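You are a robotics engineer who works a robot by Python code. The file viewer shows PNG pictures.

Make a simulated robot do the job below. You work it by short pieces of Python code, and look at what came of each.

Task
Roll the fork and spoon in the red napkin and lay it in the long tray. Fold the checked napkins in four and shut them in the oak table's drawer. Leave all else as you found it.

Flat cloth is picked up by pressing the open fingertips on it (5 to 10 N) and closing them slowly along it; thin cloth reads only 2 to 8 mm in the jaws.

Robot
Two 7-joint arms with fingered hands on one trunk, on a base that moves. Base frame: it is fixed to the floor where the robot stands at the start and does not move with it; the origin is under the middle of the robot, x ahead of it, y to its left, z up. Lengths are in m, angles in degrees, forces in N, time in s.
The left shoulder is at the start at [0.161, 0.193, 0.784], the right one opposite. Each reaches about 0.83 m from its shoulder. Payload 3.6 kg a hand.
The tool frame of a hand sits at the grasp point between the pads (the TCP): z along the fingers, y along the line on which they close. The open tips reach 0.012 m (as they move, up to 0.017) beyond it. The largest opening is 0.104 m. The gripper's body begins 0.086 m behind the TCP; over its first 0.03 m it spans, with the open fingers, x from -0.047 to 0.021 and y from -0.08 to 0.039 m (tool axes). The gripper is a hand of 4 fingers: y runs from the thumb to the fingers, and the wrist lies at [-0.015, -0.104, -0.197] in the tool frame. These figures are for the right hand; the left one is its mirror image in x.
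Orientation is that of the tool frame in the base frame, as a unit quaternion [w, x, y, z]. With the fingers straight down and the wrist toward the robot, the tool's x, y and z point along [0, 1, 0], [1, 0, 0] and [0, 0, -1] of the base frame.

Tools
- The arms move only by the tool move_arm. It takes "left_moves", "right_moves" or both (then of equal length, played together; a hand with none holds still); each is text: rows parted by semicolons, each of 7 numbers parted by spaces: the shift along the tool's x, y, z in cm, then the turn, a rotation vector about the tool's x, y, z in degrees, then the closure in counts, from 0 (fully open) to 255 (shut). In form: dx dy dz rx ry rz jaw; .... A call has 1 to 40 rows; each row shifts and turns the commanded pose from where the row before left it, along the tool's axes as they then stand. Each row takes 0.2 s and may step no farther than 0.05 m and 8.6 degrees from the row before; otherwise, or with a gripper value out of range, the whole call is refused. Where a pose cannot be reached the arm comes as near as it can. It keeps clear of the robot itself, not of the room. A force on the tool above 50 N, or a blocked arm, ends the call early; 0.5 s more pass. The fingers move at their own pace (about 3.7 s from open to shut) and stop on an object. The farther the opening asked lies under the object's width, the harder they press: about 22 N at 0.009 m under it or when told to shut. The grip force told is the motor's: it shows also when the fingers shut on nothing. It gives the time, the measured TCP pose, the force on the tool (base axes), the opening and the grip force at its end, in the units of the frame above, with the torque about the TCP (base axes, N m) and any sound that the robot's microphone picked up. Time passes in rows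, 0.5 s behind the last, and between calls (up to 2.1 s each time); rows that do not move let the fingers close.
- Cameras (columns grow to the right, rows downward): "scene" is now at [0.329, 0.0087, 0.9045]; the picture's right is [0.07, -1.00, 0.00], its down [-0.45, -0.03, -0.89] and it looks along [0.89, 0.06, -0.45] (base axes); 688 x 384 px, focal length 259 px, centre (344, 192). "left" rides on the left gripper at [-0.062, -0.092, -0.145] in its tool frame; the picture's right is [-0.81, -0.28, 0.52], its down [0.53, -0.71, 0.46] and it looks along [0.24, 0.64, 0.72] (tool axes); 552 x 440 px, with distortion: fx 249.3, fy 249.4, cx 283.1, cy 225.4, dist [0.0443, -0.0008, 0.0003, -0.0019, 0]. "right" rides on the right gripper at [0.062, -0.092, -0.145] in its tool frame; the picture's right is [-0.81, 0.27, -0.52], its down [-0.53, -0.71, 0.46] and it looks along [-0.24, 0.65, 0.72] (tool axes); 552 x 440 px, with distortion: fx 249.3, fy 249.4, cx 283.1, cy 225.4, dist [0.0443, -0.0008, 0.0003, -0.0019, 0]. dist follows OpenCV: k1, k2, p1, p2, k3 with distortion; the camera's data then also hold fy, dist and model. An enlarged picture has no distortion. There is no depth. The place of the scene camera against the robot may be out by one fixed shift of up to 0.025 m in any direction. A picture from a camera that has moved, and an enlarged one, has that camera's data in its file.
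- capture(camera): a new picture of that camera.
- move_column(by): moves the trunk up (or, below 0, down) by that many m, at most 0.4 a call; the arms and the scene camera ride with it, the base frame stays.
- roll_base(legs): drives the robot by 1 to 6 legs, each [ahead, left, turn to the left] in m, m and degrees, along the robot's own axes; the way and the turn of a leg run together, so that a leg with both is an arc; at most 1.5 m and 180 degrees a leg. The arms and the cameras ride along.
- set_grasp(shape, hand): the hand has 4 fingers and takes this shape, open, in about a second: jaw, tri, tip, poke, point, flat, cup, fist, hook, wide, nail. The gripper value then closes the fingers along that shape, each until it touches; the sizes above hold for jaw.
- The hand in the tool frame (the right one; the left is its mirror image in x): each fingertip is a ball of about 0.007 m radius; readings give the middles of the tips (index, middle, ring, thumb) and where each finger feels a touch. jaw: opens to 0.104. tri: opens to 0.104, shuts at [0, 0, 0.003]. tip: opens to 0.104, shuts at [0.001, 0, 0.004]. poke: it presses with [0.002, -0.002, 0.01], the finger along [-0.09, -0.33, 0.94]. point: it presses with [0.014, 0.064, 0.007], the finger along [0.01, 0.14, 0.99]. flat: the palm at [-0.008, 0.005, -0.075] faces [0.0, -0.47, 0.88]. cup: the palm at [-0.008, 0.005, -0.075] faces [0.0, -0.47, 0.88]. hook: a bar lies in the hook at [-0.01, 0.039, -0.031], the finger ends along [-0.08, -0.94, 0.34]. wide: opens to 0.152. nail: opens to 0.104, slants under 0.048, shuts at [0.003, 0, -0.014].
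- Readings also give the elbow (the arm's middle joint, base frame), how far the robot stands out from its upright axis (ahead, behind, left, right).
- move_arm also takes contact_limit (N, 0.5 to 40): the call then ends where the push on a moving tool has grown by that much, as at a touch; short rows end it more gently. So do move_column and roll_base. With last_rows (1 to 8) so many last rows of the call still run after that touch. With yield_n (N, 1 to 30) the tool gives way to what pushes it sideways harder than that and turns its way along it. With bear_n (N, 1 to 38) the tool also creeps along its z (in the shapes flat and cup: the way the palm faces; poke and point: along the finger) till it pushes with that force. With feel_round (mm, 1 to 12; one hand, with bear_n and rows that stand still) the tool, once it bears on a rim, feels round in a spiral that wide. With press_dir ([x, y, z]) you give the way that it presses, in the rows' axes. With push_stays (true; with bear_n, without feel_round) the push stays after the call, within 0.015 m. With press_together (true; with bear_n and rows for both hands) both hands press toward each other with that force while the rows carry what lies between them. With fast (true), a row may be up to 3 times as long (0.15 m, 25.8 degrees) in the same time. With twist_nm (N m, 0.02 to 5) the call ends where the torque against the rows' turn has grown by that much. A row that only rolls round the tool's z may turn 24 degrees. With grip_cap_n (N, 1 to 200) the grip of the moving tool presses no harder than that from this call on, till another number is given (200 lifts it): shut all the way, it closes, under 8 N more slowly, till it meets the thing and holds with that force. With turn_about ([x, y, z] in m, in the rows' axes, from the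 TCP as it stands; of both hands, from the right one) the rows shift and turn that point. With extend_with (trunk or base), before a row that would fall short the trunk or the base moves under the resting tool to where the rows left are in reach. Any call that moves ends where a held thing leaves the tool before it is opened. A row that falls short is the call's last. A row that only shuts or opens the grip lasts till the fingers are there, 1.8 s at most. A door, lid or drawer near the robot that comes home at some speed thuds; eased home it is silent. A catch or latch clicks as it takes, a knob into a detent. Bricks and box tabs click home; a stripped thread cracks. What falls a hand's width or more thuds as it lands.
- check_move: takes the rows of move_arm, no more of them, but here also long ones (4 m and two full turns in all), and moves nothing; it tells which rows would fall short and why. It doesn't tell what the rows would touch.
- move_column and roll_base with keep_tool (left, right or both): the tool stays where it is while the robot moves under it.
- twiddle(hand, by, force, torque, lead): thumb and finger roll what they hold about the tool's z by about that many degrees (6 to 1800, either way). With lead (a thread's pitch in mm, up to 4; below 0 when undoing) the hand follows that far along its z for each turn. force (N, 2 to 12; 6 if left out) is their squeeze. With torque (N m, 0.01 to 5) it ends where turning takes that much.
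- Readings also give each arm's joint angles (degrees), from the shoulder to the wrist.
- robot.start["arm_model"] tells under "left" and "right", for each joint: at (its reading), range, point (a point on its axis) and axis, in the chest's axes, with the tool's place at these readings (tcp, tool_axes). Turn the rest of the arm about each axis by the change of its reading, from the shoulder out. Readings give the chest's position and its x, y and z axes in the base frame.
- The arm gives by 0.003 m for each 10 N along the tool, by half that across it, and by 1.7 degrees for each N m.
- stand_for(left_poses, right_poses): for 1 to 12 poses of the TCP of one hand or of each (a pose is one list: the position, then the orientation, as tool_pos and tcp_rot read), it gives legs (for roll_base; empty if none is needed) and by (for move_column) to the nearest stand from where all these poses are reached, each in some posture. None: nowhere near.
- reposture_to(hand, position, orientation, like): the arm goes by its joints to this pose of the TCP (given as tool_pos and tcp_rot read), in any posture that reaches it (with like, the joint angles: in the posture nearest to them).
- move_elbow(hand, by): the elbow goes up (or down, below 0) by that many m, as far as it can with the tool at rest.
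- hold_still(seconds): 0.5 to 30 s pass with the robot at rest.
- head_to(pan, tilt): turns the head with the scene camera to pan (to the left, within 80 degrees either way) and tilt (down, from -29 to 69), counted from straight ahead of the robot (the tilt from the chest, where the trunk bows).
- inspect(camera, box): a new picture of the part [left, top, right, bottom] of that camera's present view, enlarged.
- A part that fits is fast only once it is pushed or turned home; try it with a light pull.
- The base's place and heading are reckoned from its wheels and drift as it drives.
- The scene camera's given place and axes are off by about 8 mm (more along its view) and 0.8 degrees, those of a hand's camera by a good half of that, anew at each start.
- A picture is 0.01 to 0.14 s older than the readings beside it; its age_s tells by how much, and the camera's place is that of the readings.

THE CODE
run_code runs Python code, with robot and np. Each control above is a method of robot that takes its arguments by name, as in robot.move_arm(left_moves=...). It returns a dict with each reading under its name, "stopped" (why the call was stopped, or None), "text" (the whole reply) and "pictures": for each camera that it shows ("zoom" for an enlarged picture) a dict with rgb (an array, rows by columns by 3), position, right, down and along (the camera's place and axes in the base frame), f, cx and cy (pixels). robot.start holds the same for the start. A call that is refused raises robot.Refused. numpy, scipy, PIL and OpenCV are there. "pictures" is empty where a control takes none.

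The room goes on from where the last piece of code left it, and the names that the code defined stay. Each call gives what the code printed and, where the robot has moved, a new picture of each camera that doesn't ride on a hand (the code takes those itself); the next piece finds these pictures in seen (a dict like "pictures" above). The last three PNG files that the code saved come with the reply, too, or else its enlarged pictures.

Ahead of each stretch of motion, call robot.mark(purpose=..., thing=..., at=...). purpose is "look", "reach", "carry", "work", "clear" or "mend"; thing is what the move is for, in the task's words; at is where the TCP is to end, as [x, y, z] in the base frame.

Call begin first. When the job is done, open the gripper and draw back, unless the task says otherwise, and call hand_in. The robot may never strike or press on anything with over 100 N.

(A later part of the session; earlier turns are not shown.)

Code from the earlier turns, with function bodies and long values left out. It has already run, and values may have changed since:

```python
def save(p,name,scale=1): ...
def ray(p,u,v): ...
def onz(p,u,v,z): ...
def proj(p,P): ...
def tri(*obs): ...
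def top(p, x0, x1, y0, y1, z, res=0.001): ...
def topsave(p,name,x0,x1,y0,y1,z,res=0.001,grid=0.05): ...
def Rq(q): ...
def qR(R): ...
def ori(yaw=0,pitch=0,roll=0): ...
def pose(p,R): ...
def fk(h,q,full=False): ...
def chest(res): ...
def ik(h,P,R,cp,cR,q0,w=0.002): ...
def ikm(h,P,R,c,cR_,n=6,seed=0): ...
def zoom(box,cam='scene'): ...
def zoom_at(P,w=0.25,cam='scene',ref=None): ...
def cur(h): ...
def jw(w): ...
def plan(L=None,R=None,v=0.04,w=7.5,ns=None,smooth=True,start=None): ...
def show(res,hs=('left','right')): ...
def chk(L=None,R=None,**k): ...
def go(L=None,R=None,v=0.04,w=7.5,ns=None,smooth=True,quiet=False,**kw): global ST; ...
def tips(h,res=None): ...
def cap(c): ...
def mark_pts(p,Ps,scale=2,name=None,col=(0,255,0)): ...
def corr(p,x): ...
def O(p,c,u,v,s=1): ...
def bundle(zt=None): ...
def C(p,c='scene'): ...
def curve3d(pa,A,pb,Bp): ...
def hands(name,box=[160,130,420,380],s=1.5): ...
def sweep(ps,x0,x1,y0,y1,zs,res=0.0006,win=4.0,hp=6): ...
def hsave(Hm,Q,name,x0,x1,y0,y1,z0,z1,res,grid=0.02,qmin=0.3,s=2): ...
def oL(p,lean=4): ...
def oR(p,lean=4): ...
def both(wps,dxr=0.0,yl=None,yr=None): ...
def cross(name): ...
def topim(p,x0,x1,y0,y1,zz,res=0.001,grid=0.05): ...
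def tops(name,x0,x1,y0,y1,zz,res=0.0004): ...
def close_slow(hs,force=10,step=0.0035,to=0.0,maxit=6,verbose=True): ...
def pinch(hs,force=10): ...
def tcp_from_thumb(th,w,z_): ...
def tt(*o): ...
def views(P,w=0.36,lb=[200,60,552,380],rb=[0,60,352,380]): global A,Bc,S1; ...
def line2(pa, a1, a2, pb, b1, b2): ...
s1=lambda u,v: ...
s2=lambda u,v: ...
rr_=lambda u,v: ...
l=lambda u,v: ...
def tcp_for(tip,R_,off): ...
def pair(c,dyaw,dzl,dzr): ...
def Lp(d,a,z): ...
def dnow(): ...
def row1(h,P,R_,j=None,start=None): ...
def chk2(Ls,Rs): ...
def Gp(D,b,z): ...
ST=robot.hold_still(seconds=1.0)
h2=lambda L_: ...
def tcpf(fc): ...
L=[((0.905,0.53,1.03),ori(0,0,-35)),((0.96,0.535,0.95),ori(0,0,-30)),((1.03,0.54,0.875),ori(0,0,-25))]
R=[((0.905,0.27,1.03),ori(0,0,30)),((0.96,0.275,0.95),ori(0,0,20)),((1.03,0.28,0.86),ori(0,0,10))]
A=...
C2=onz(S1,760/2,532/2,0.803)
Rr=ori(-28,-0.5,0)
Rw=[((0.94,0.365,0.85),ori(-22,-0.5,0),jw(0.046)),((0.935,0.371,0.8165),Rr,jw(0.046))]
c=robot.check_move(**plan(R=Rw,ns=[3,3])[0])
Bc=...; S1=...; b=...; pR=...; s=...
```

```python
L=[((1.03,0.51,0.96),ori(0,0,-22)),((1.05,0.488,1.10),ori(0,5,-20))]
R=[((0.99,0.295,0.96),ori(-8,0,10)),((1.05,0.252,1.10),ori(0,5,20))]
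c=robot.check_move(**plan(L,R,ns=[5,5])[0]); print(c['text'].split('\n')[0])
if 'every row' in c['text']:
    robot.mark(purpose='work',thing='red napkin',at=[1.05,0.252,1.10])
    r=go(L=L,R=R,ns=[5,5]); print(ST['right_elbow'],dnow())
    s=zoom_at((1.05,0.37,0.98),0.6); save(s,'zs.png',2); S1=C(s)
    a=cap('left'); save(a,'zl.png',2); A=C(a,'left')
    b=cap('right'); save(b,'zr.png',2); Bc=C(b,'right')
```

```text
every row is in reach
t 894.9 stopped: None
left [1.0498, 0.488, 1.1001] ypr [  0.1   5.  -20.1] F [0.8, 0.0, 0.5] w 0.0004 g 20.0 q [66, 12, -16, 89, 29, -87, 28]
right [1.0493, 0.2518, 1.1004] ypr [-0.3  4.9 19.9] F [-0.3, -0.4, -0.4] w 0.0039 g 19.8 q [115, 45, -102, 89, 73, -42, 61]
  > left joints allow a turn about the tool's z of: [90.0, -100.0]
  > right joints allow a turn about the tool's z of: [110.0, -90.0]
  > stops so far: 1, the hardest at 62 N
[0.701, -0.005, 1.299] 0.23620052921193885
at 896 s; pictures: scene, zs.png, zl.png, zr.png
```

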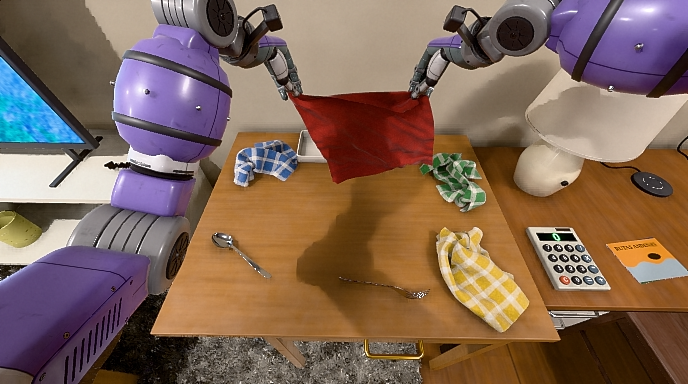

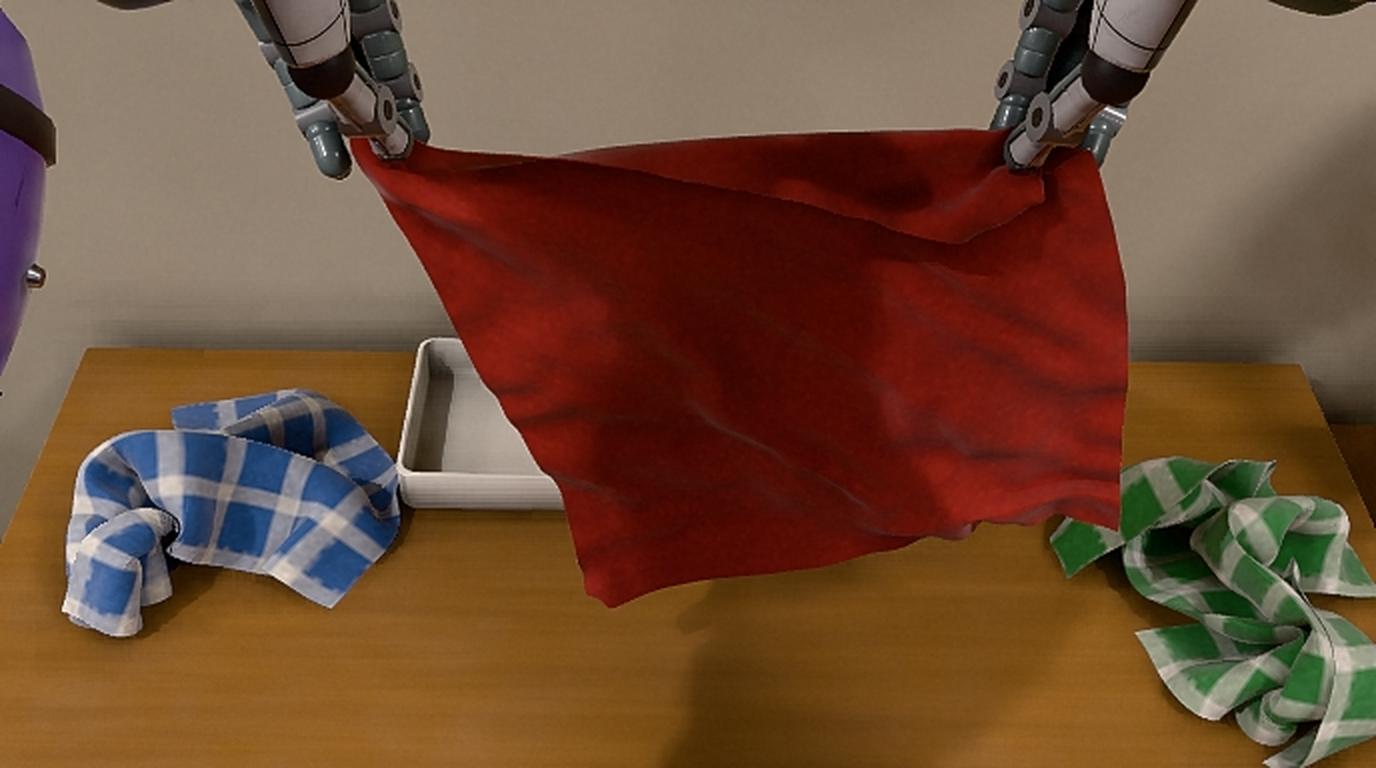

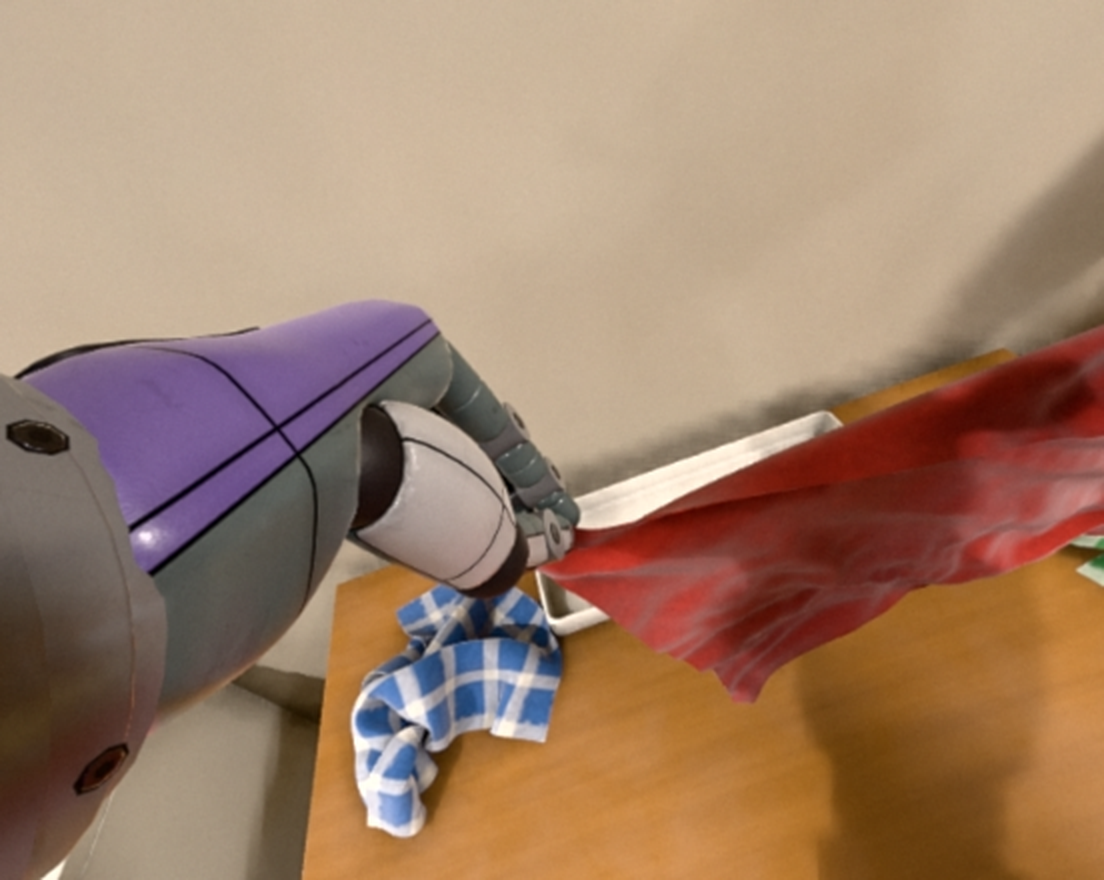

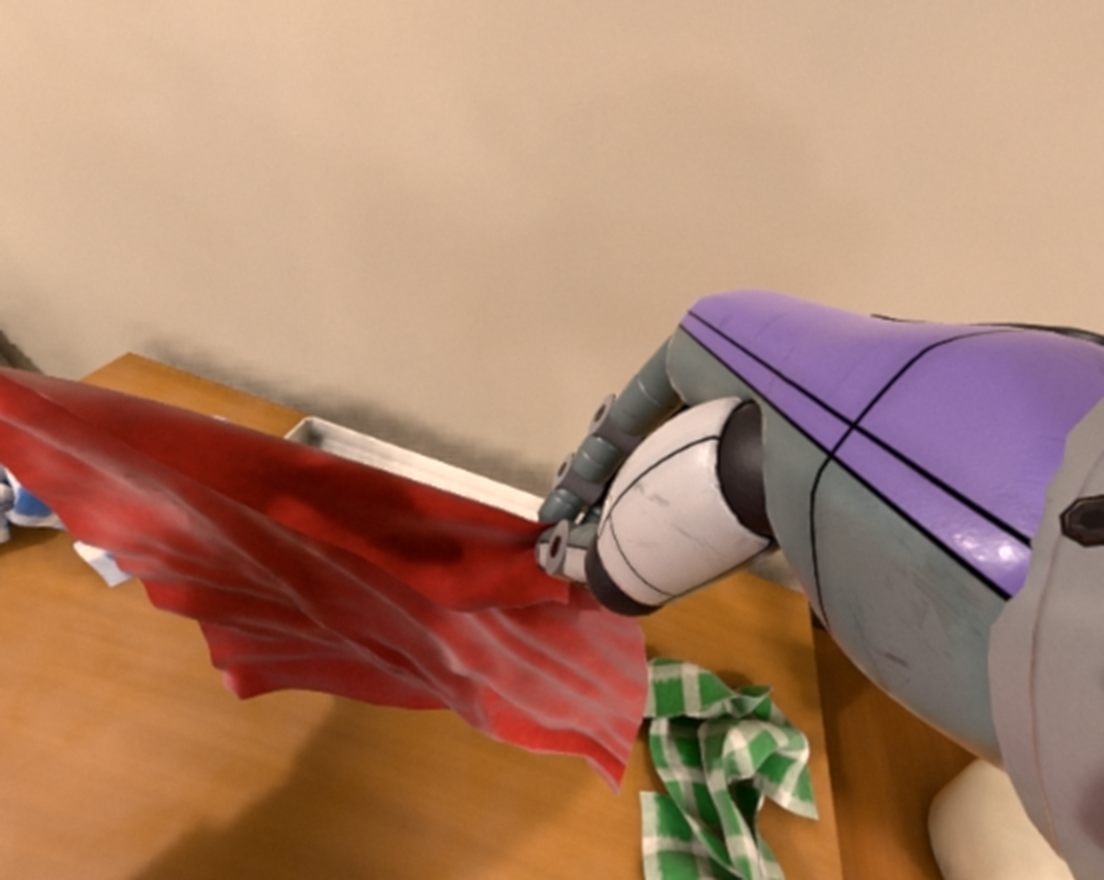

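```python
print('BL',tt((S1,611/2,607/2),(A,752/2,702/2),(Bc,243/2,698/2)))
print('BR',tt((S1,1118/2,530/2),(Bc,620/2,788/2)))
print('tip',tt((S1,1044/2,203/2),(Bc,568/2,602/2)), 'flap',tt((S1,960/2,243/2),(Bc,470/2,613/2)))
print('TR',tt((S1,1095/2,160/2),(Bc,640/2,625/2)))
```

```text
BL ([1.0355, 0.4098, 0.8535], [0.0015, 0.007, 0.0075])
BR ([1.0352, 0.1686, 0.9096], [0.0008, 0.0008])
tip ([1.0396, 0.2417, 1.0799], [0.0002, 0.0002]) flap ([1.0287, 0.2736, 1.0695], [0.0001, 0.0001])
TR ([1.0277, 0.2258, 1.1043], [0.005, 0.005])
at 896 s; pictures: none, as the robot has not moved
```

```python
L=[((1.135,0.475,1.085),ori(0,10,-15)),((1.13,0.475,1.05),ori(0,10,-15)),((1.03,0.475,0.96),ori(0,8,-12)),((0.92,0.475,0.87),ori(0,5,-8)),((0.842,0.475,0.838),ori(0,3,-5)),((0.845,0.475,0.82),ori(0,3,-5))]
R=[((1.135,0.246,1.028),ori(0,10,15)),((1.132,0.246,0.993),ori(0,10,15)),((1.05,0.246,0.92),ori(4,8,12)),((0.962,0.246,0.865),ori(8,5,8)),((0.892,0.246,0.848),ori(10,3,5)),((0.902,0.248,0.82),ori(10,3,5))]
ns=[4,2,6,6,5,3]
c=robot.check_move(**plan(L,R,ns=ns)[0]); print(c['text'].split('\n')[0])
if 'every row' in c['text']:
    robot.mark(purpose='work',thing='red napkin',at=[0.845,0.475,0.82])
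    r=go(L=L,R=R,ns=ns); print(ST['right_elbow'],dnow())
    s=zoom_at((0.97,0.36,0.81),0.6); save(s,'zs.png',2); S1=C(s)
    a=cap('left'); save(a,'zl.png',2); A=C(a,'left')
    b=cap('right'); save(b,'zr.png',2); Bc=C(b,'right')
```

```text
every row is in reach
t 903.0 stopped: None
left [0.8456, 0.4757, 0.8194] ypr [-0.   3.  -4.8] F [0.7, 0.0, 1.0] w 0.0004 g 19.6 q [20, 23, -35, 112, -2, -68, 44]
right [0.9018, 0.2481, 0.8189] ypr [10.2  2.8  5. ] F [-0.4, -0.3, -0.2] w 0.0038 g 20.0 q [79, 47, -104, 102, 16, -42, 85]
  > left joints allow a turn about the tool's z of: [240.0, -80.0]
  > right joints allow a turn about the tool's z of: [160.0, -340.0]
  > stops so far: 1, the hardest at 62 N
[0.665, -0.015, 1.158] 0.23443591874966604
at 903 s; pictures: scene, zs.png, zl.png, zr.png
```

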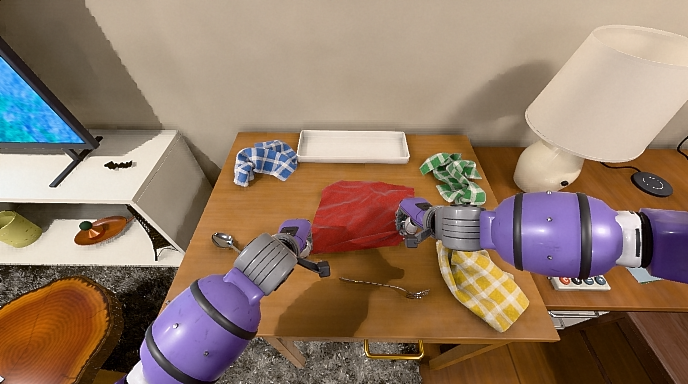

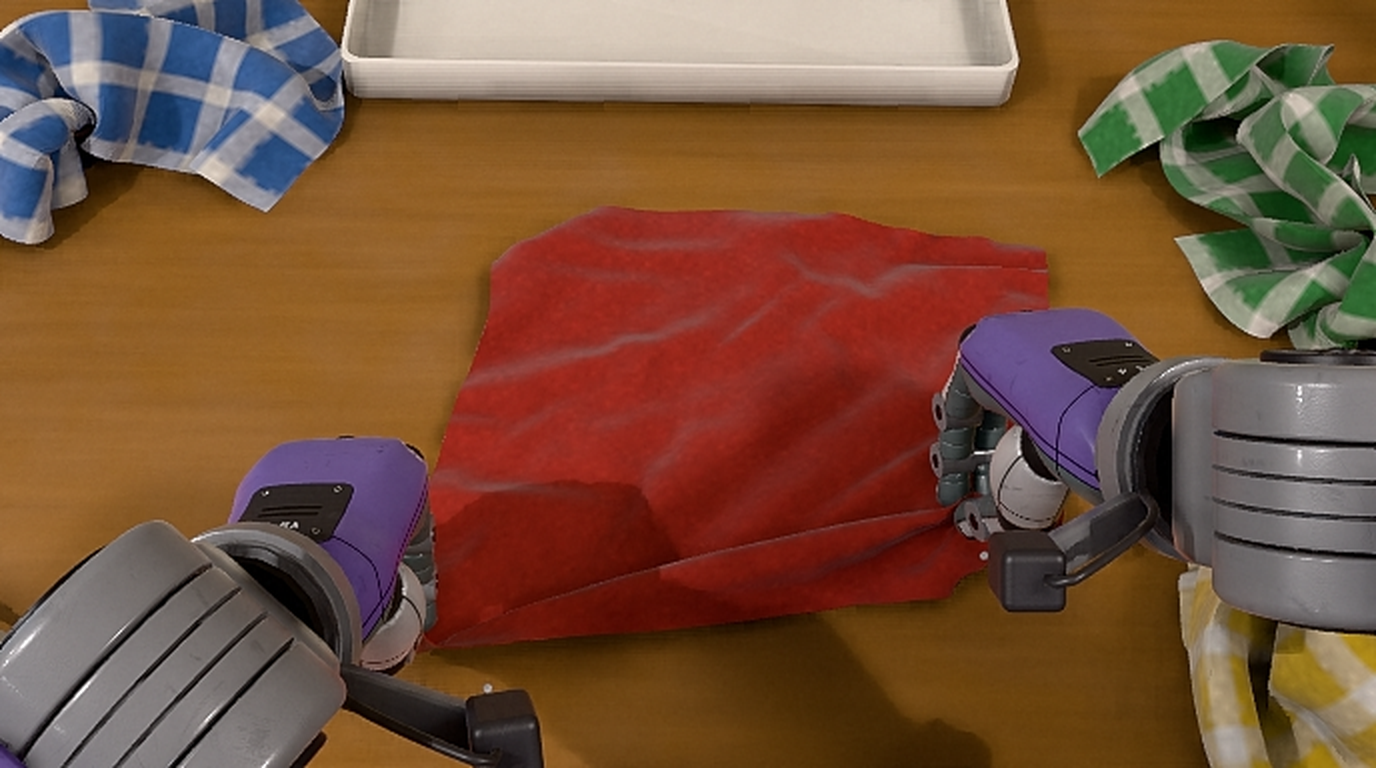

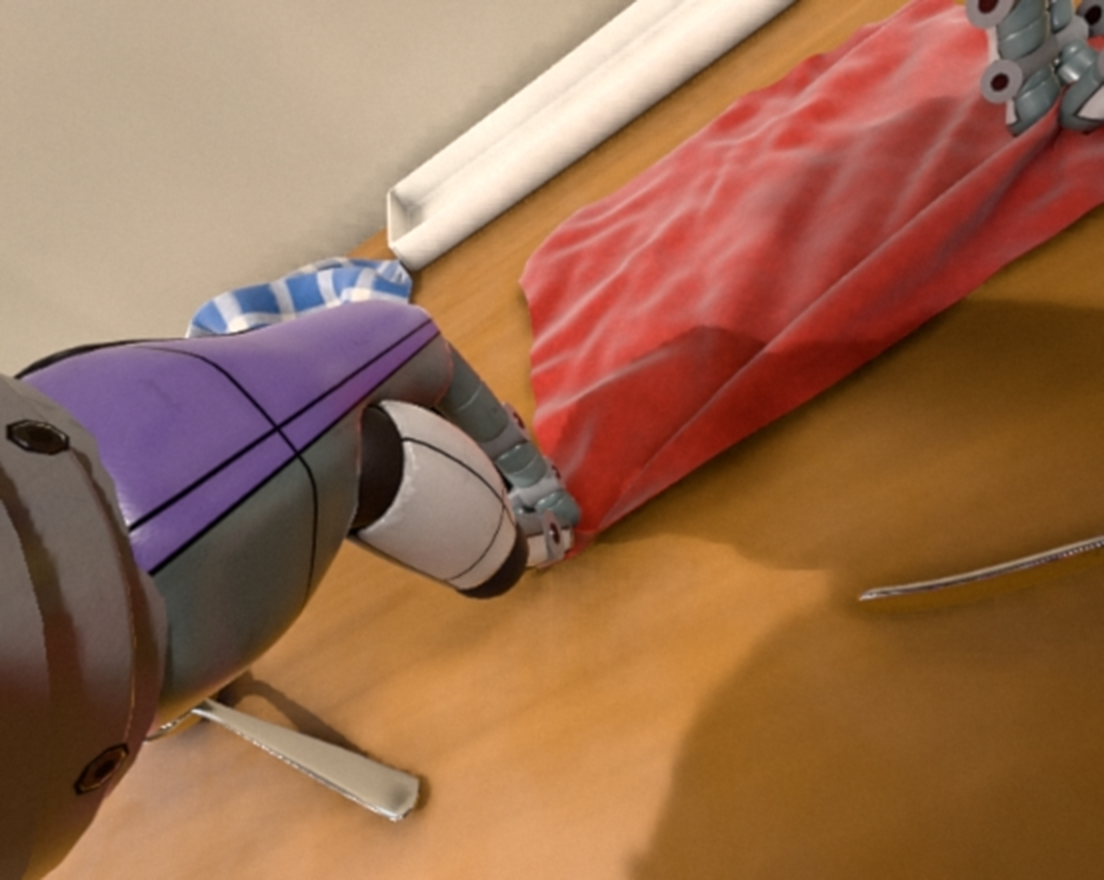

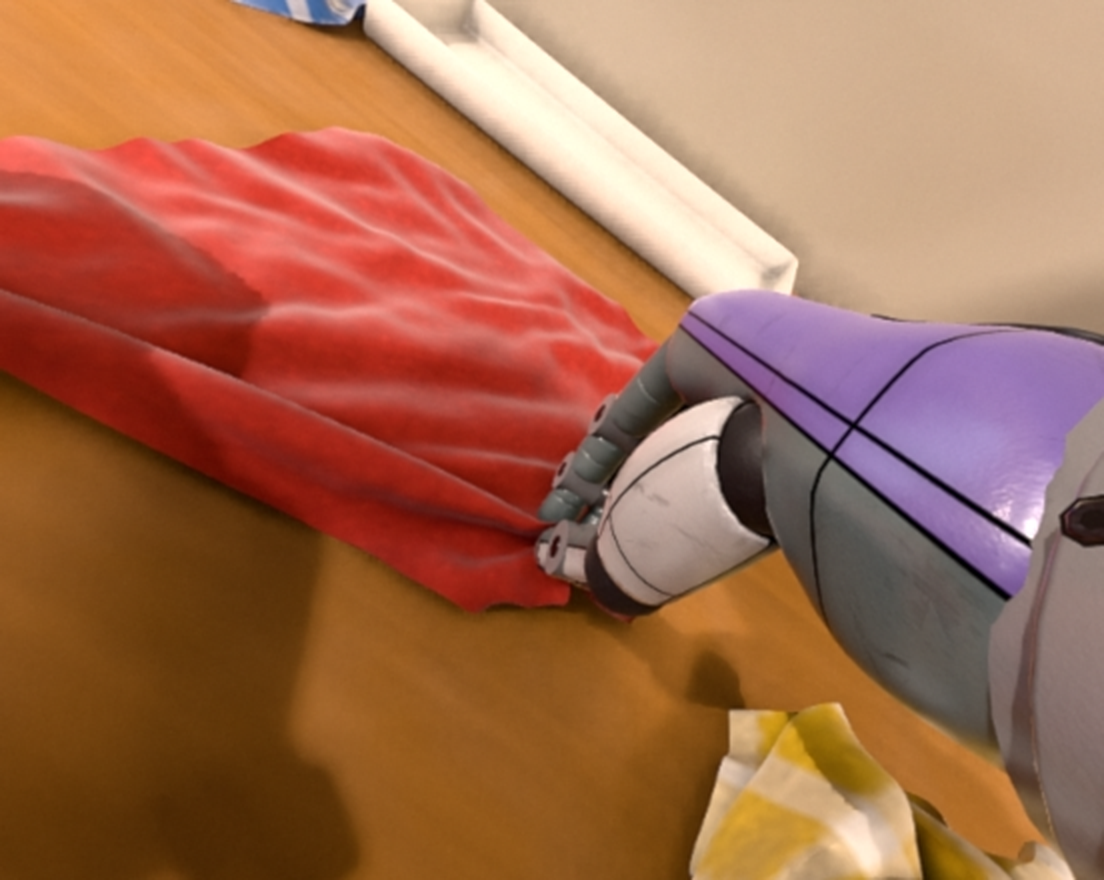

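```python
robot.mark(purpose='work',thing='red napkin',at=[0.845,0.475,0.813])
r=go(L=[((0.845,0.475,0.8145),ori(0,-0.5,0))],R=[((0.899,0.248,0.8145),ori(10,-0.5,0))],ns=[2],quiet=True)
r=go(L=[(None,None),(None,None,jw(0.036)),(None,None)],R=[(None,None),(None,None,jw(0.046)),(None,None)],ns=[2,9,2],smooth=False,bear_n=3,grip_cap_n=200)
robot.mark(purpose='clear',thing='red napkin',at=[0.84,0.56,0.90])
pL=cur('left')[0]; pR=cur('right')[0]
r=go(L=[(pL+[0,0,0.03],None),((0.835,0.60,0.90),ori(-25,0,-5),jw(0.04))],R=[(pR+[0,0,0.03],None),((0.86,0.19,0.92),ori(0,10,10),jw(0.04))],ns=[2,5])
s=zoom_at((0.93,0.42,0.81),0.75); save(s,'zs.png',2); S1=C(s)
topsave(S1,'t.png',0.70,1.2,0.12,0.76,0.803,res=0.0006)
```

```text
t 910.2 stopped: None
left [0.8445, 0.4748, 0.8119] ypr [-0.2 -0.4 -0.1] F [1.1, 0.3, 3.1] w 0.0381 g 0.1 q [23, 20, -37, 110, -3, -74, 42]
right [0.8995, 0.2475, 0.8118] ypr [10.1 -0.2  0. ] F [-0.2, -0.9, 2.7] w 0.0413 g 2.7 q [80, 44, -106, 101, 20, -48, 81]
  > left_mean force: [0.21, 0.39, 2.18]
  > right_mean force: [-0.32, -0.81, 1.98]
  > left joints allow a turn about the tool's z of: [230.0, -100.0]
  > right joints allow a turn about the tool's z of: [160.0, -50.0]
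  > stops so far: 1, the hardest at 62 N
t 912.2 stopped: None
left [0.8352, 0.6002, 0.8996] ypr [-24.7  -0.   -4.9] F [0.8, 0.6, 0.5] w 0.04 g 0.1 q [21, 51, -19, 120, 48, -62, 12]
right [0.8593, 0.1899, 0.9196] ypr [-0.1  9.8 10.1] F [-0.2, -1.1, -0.4] w 0.0406 g 0.0 q [80, 69, -99, 127, 9, -50, 95]
  > left joints allow a turn about the tool's z of: [200.0, -80.0]
  > right joints allow a turn about the tool's z of: [110.0, -50.0]
  > stops so far: 1, the hardest at 62 N
at 912 s; pictures: scene, zs.png, t.png
```

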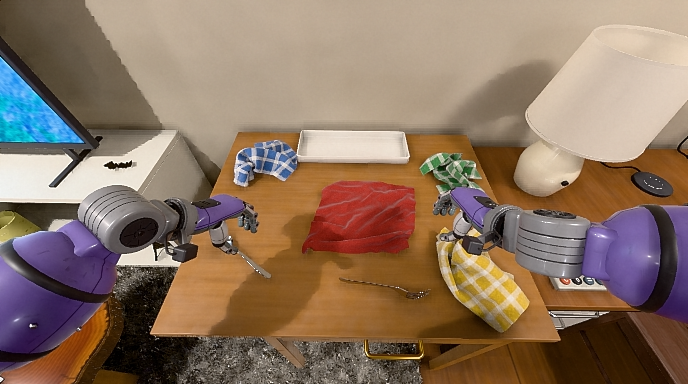

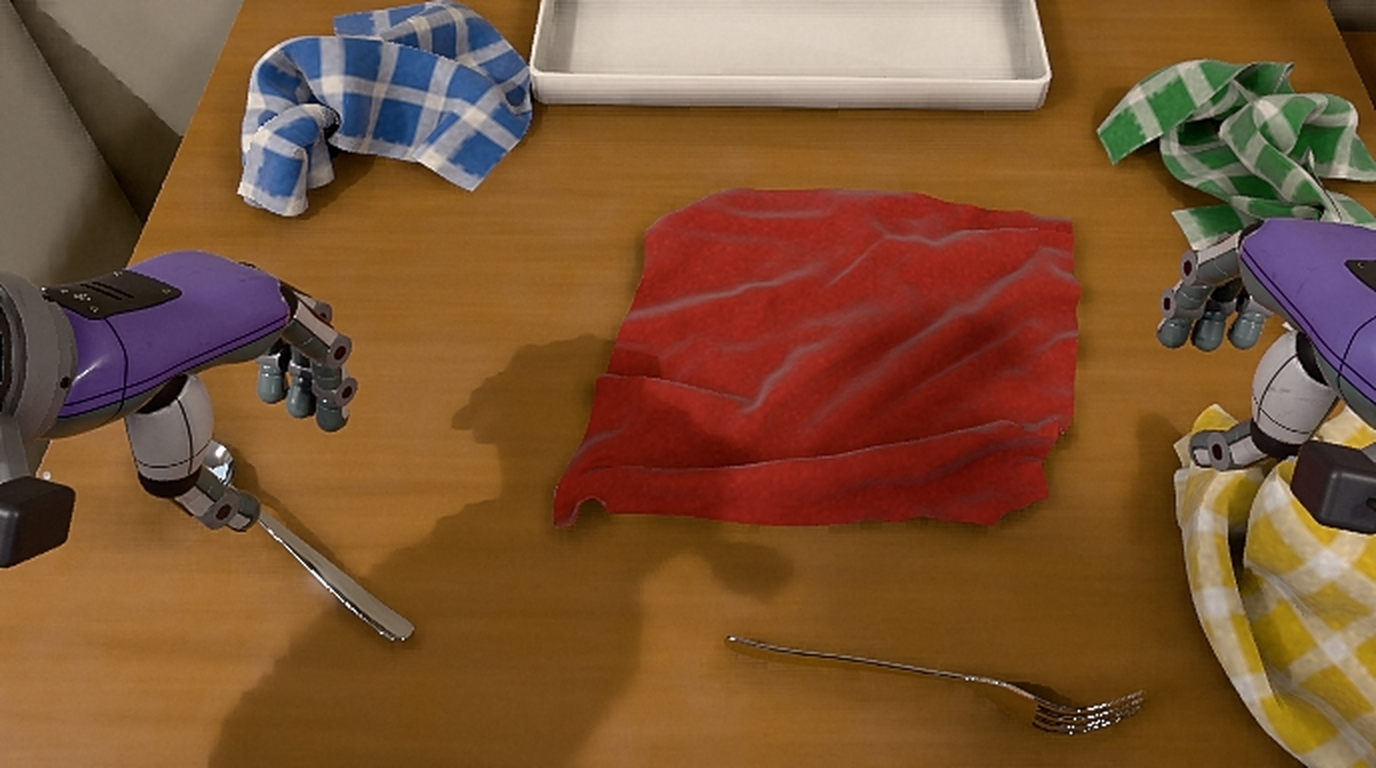

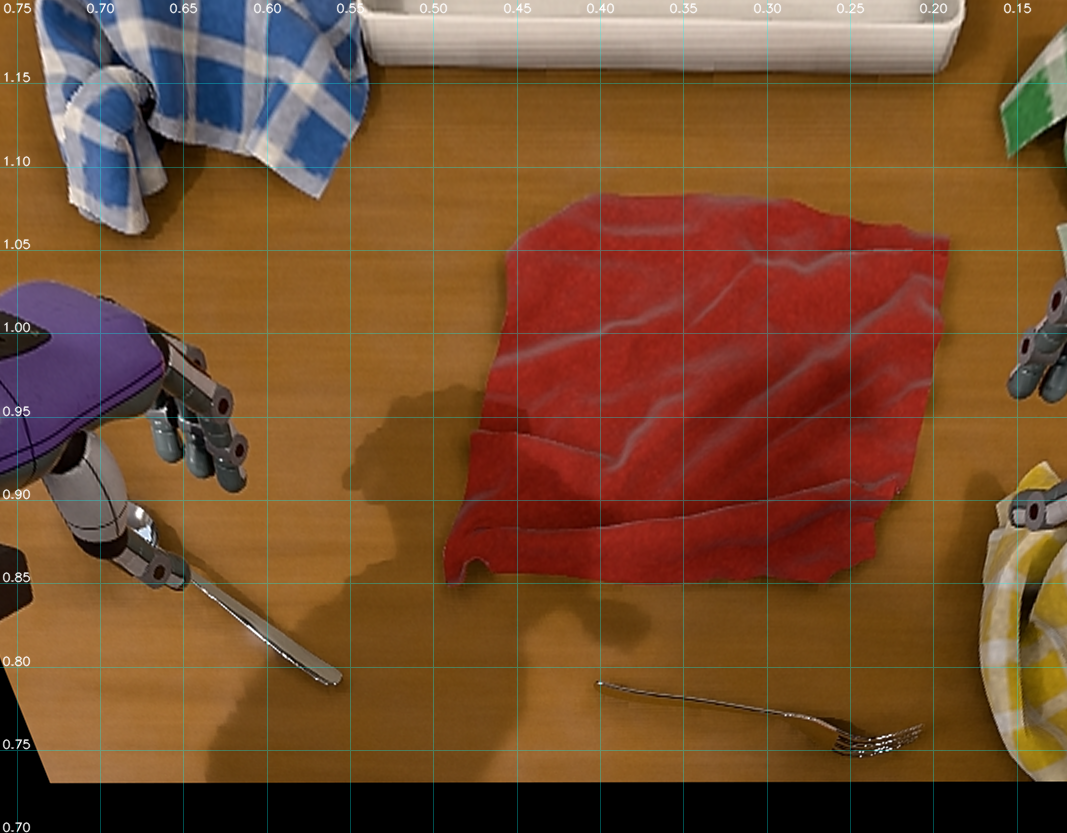

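```python
a=zoom([230,230,480,430],'left'); save(a,'zl.png',2); A=C(a,'left')
b=zoom([0,240,250,440],'right'); save(b,'zr.png',2); Bc=C(b,'right')
s=zoom([325,265,445,310]); save(s,'zs.png',2); S2=C(s)
```

```text
at 912 s; pictures: zl.png, zr.png, zs.png
```

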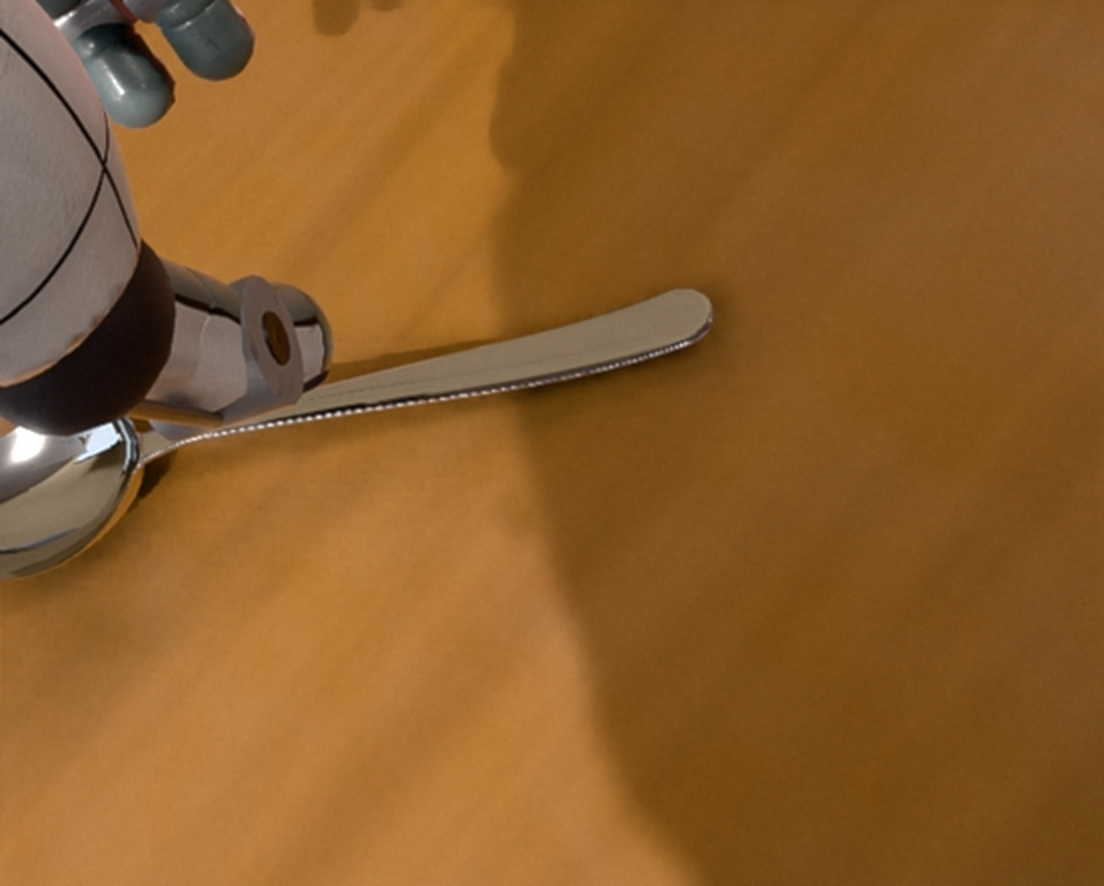

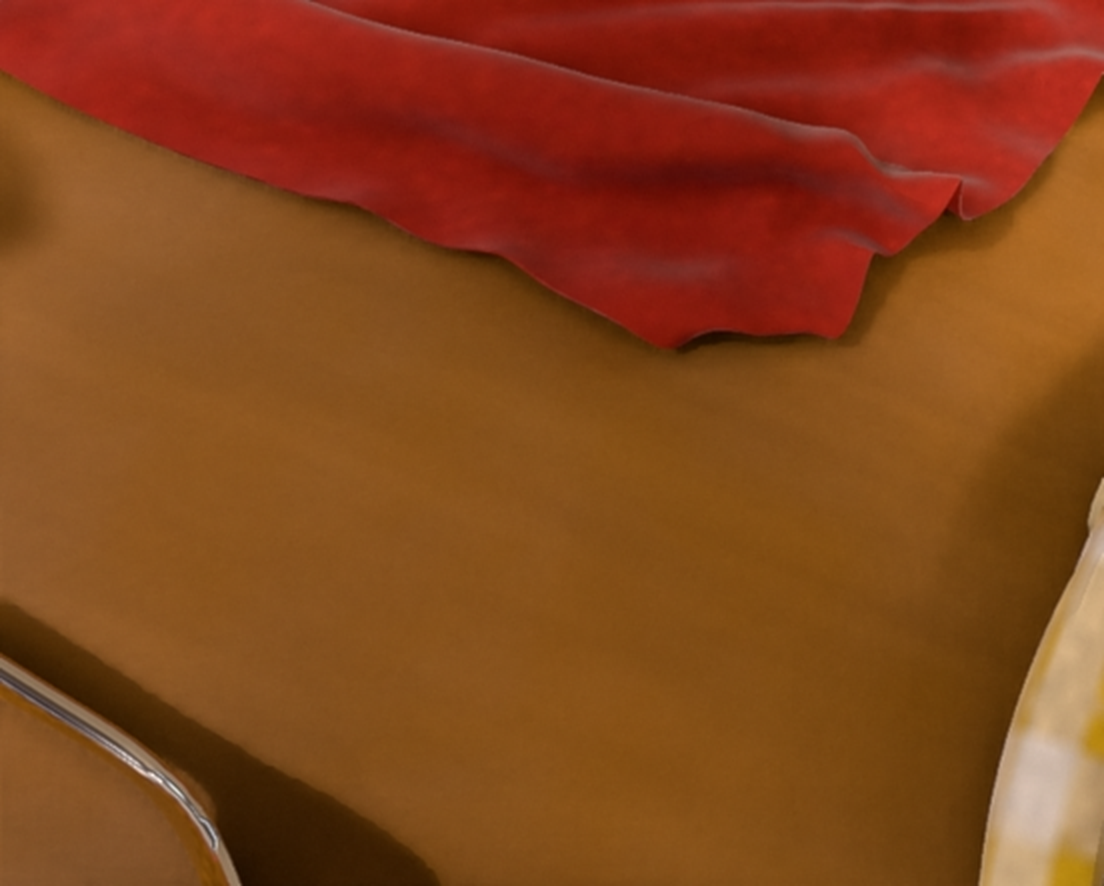

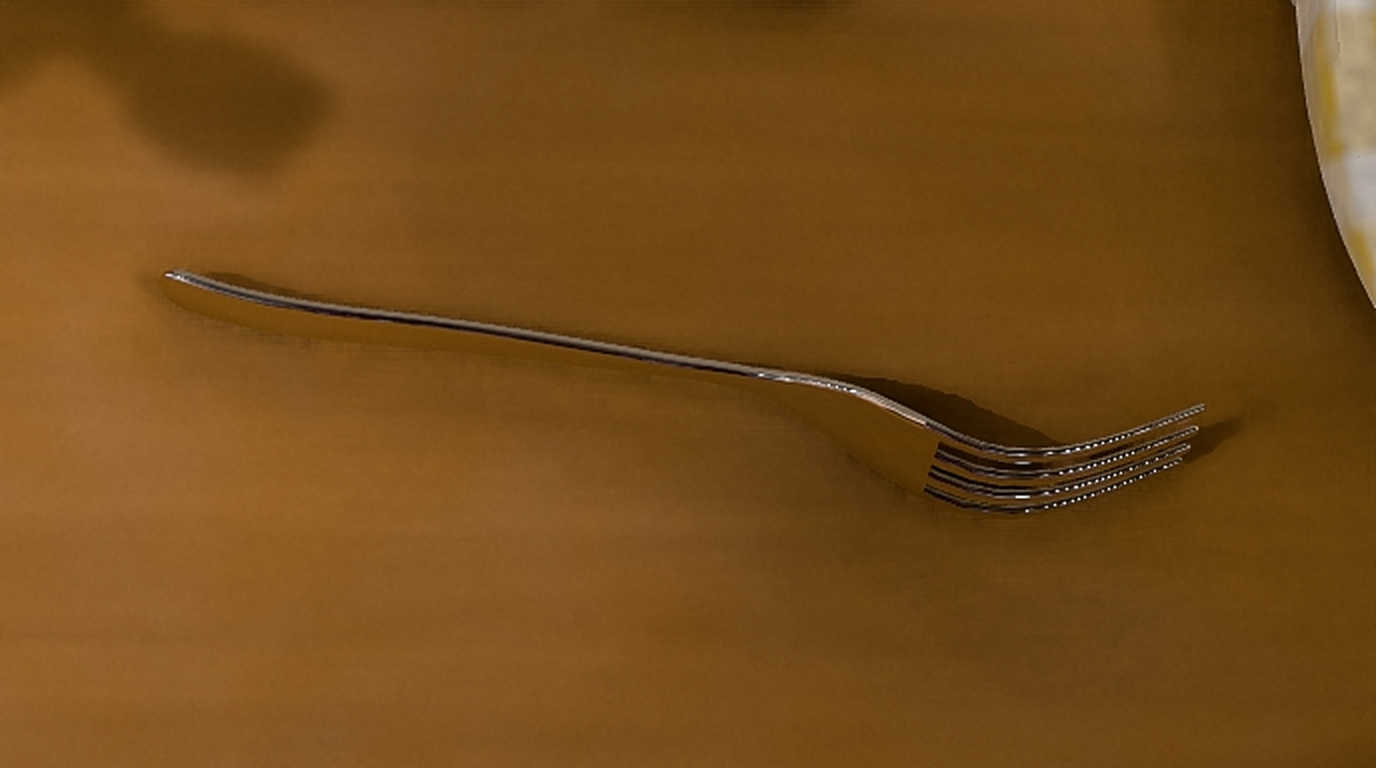

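```python
print('end',tt((S1,409/2,637/2),(A,712/2,312/2)))
near_s=[(262,527),(300,563),(340,598),(385,636)]
near_l=[(140,463),(200,436),(300,418),(400,404),(500,388),(600,367),(690,345)]
for P,e in curve3d(S1,h2(near_s),A,h2(near_l)): print(P.round(4),e)
print('neck',onz(A,140/2,447/2,0.8135), 'mid',onz(A,400/2,386/2,0.8105),onz(A,300/2,406/2,0.8135))
```

```text
end ([0.7902, 0.5562, 0.8019], [0.0004, 0.0004])
[0.838  0.6332 0.8228] [0.0, 0.0]
[0.8222 0.6125 0.8159] [0.0001, 0.0001]
[0.8079 0.5919 0.8073] [0.0, 0.0]
[0.79   0.567  0.8047] [0.0, 0.0]
neck [0.864  0.6605 0.8135] mid [0.8268 0.6099 0.8105] [0.8401 0.6278 0.8135]
at 912 s; pictures: none, as the robot has not moved
```

```python
Rs=ori(-35,0,0)
robot.mark(purpose='reach',thing='spoon',at=[0.8422,0.6294,0.816])
L=[((0.841,0.625,0.85),Rs,jw(0.028)),((0.8422,0.6294,0.8165),Rs,jw(0.024))]
R=[((0.81,0.255,0.89),ori(-5,3,5),jw(0.034)),((0.775,0.30,0.865),ori(-8,0,0),jw(0.03))]
c=robot.check_move(**plan(L,R,ns=[4,4])[0]); print(c['text'].split('\n')[0])
if 'every row' in c['text']:
    r=go(L=L,R=R,ns=[4,4])
    a=zoom([220,200,420,360],'left'); save(a,'zl.png',2); A=C(a,'left')
    b=zoom([100,220,380,440],'right'); save(b,'zr.png',2); Bc=C(b,'right')
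    print(tips('left'))
```

```text
every row is in reach
t 914.3 stopped: None
left [0.8417, 0.6293, 0.8159] ypr [-35.    0.3  -0.2] F [0.5, 1.1, 0.5] w 0.0235 g 0.1 q [20, 50, -25, 104, 53, -47, -11]
right [0.7758, 0.2996, 0.8646] ypr [-8.3  0.  -0.3] F [-0.4, -0.7, -0.2] w 0.0301 g 0.0 q [72, 40, -102, 129, 12, -92, 105]
  > left joints allow a turn about the tool's z of: [180.0, -250.0]
  > right joints allow a turn about the tool's z of: [70.0, -80.0]
  > stops so far: 1, the hardest at 62 N
[[0.8479 0.6162 0.8134]
 [0.8631 0.6275 0.8133]
 [0.8732 0.6403 0.816 ]
 [0.8313 0.6348 0.815 ]]
at 914 s; pictures: scene, zl.png, zr.png
```

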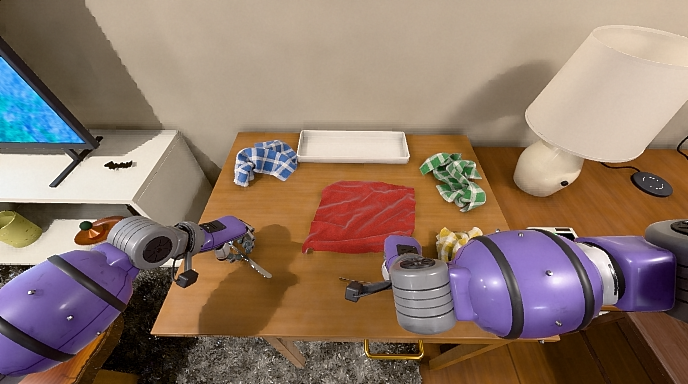

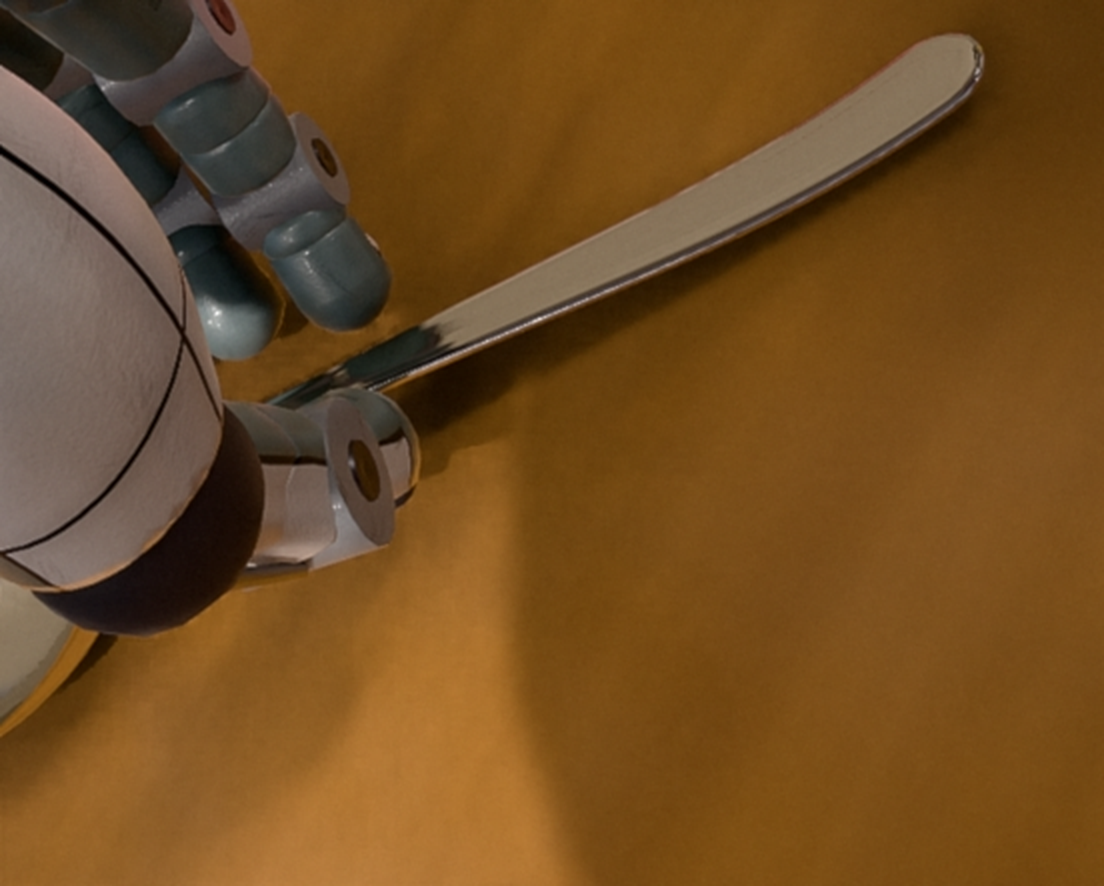

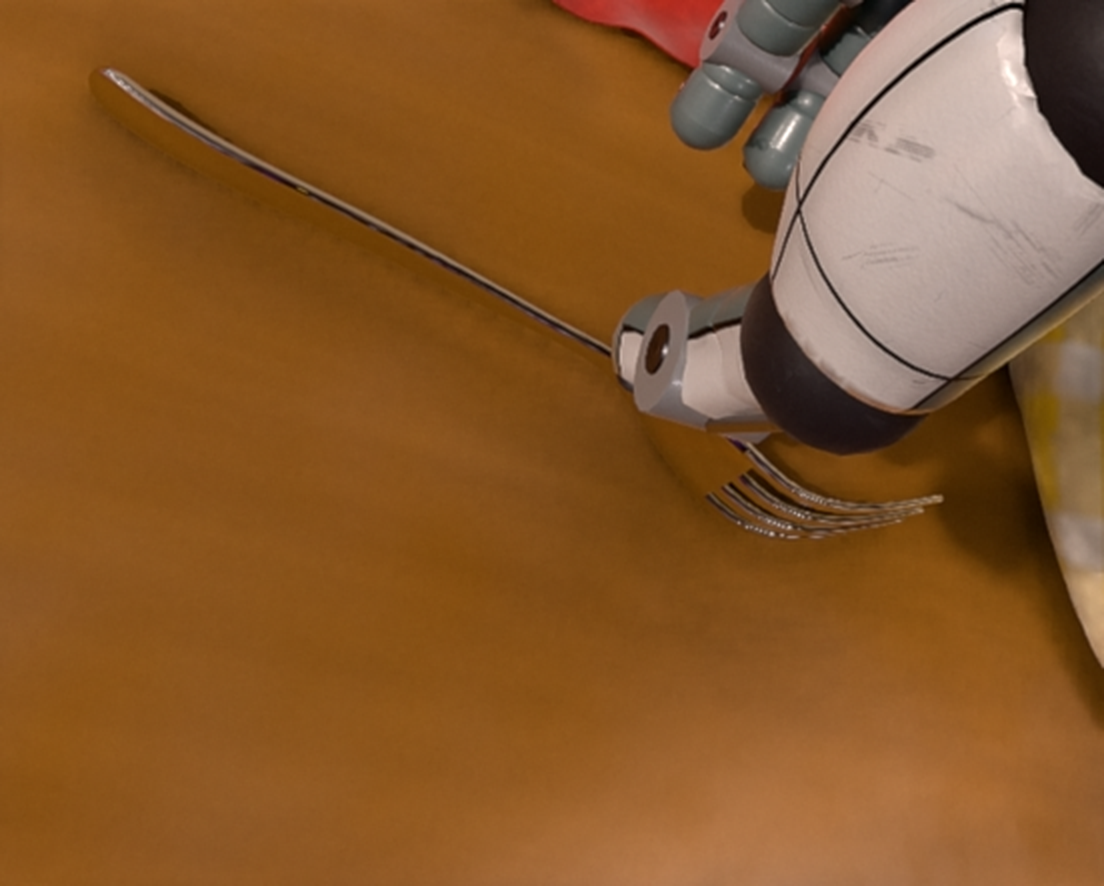

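```python
pL,RL=cur('left')
for uv,z_ in [((300,396),0.8145),((400,358),0.8125),((600,262),0.808)]:
    P=onz(A,uv[0]/2,uv[1]/2,z_); print(P,RL.inv().apply(P-pL))
print('toptip',tt((S2,1205/2,406/2),(Bc,942/2,498/2)),'bottip',tt((S2,1183/2,460/2),(Bc,903/2,519/2)))
print('root2',tt((S2,938/2,444/2),(Bc,746/2,471/2)),'root4',tt((S2,925/2,490/2),(Bc,708/2,495/2)))
print('end',tt((S2,168/2,273/2),(Bc,105/2,72/2)))
top_s=[(260,296),(400,316),(520,333),(640,354),(740,370)]
top_r=[(110,72),(180,120),(300,185),(450,265),(610,350)]
for P,e in curve3d(S2,h2(top_s),Bc,h2(top_r)): print(P.round(4),e)
```

```text
[0.844  0.6331 0.8145] [ 0.0044 -0.0003  0.0014]
[0.8344 0.6224 0.8125] [-0.0098 -0.002   0.0034]
[0.8181 0.5995 0.808 ] [-0.0379 -0.0024  0.008 ]
toptip ([0.7565, 0.2125, 0.8259], [0.0007, 0.0007]) bottip ([0.7515, 0.215, 0.8155], [0.0005, 0.0005])
root2 ([0.7497, 0.262, 0.8253], [0.0009, 0.0009]) root4 ([0.7464, 0.2624, 0.8118], [0.0004, 0.0004])
end ([0.7933, 0.4017, 0.7953], [0.0001, 0.0001])
[0.7876 0.3836 0.7986] [0.0, 0.0]
[0.7863 0.356  0.7915] [0.0, 0.0]
[0.7867 0.3316 0.7819] [0.0001, 0.0001]
[0.7763 0.3104 0.7988] [0.0, 0.0]
[0.7724 0.2919 0.8014] [0.0, 0.0]
at 914 s; pictures: none, as the robot has not moved
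```

```python
P0=pL+RL.apply([0,-0.0012,0]); P0[2]=0.8159
r=go(L=[(P0,None,jw(0.014)),(None,None,255),(None,None,255)],ns=[2,5,4],smooth=False,grip_cap_n=7)
print(ST['left_fingertips'])
robot.mark(purpose='carry',thing='spoon',at=[0.958,0.323,0.82])
r=go(L=[(P0+[0,0,0.008],None),(P0+[0,0,0.03],None)],ns=[3,3])
a=zoom([220,200,420,360],'left'); save(a,'zl.png',2); A=C(a,'left')
s=zoom_at((0.84,0.63,0.83),0.3); save(s,'zs.png',2)
```

```text
t 917.8 stopped: None
left [0.8405, 0.63, 0.8161] ypr [-35.    0.3  -0.2] F [0.7, 0.3, 1.6] w 0.0088 g 7.2 q [20, 50, -25, 104, 54, -47, -11]
  > left_mean force: [0.72, 0.68, 1.21]
  > left_touch: [[-0.0061, 0.006, 0.0052], [0.0111, 0.0057, 0.0025], [0.0279, 0.0037, 0.0], [0.0002, -0.0019, 0.0027]]
  > right_mean force: [-0.39, -0.74, -0.24]
  > left joints allow a turn about the tool's z of: [180.0, -250.0]
  > stops so far: 1, the hardest at 62 N
[[-0.0055, 0.0093, 0.0037], [0.0111, 0.0112, 0.003], [0.0279, 0.0096, -0.0002], [-0.0005, -0.0085, 0.0021]]
t 919.1 stopped: stopped in row 5 (left hand): the held thing left the tool; the commanded pose is now the measured one
left [0.8411, 0.6301, 0.8355] ypr [-35.    0.3  -0.2] F [0.6, 0.4, 0.3] w 0.0 g 2.4 q [20, 52, -24, 107, 54, -49, -9]
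  > left joints allow a turn about the tool's z of: [180.0, -170.0]
  > stops so far: 1, the hardest at 62 N
  > stopped in row 5 (left hand): the held thing left the tool; the commanded pose is now the measured one
at 919 s; pictures: scene, zl.png, zs.png
```

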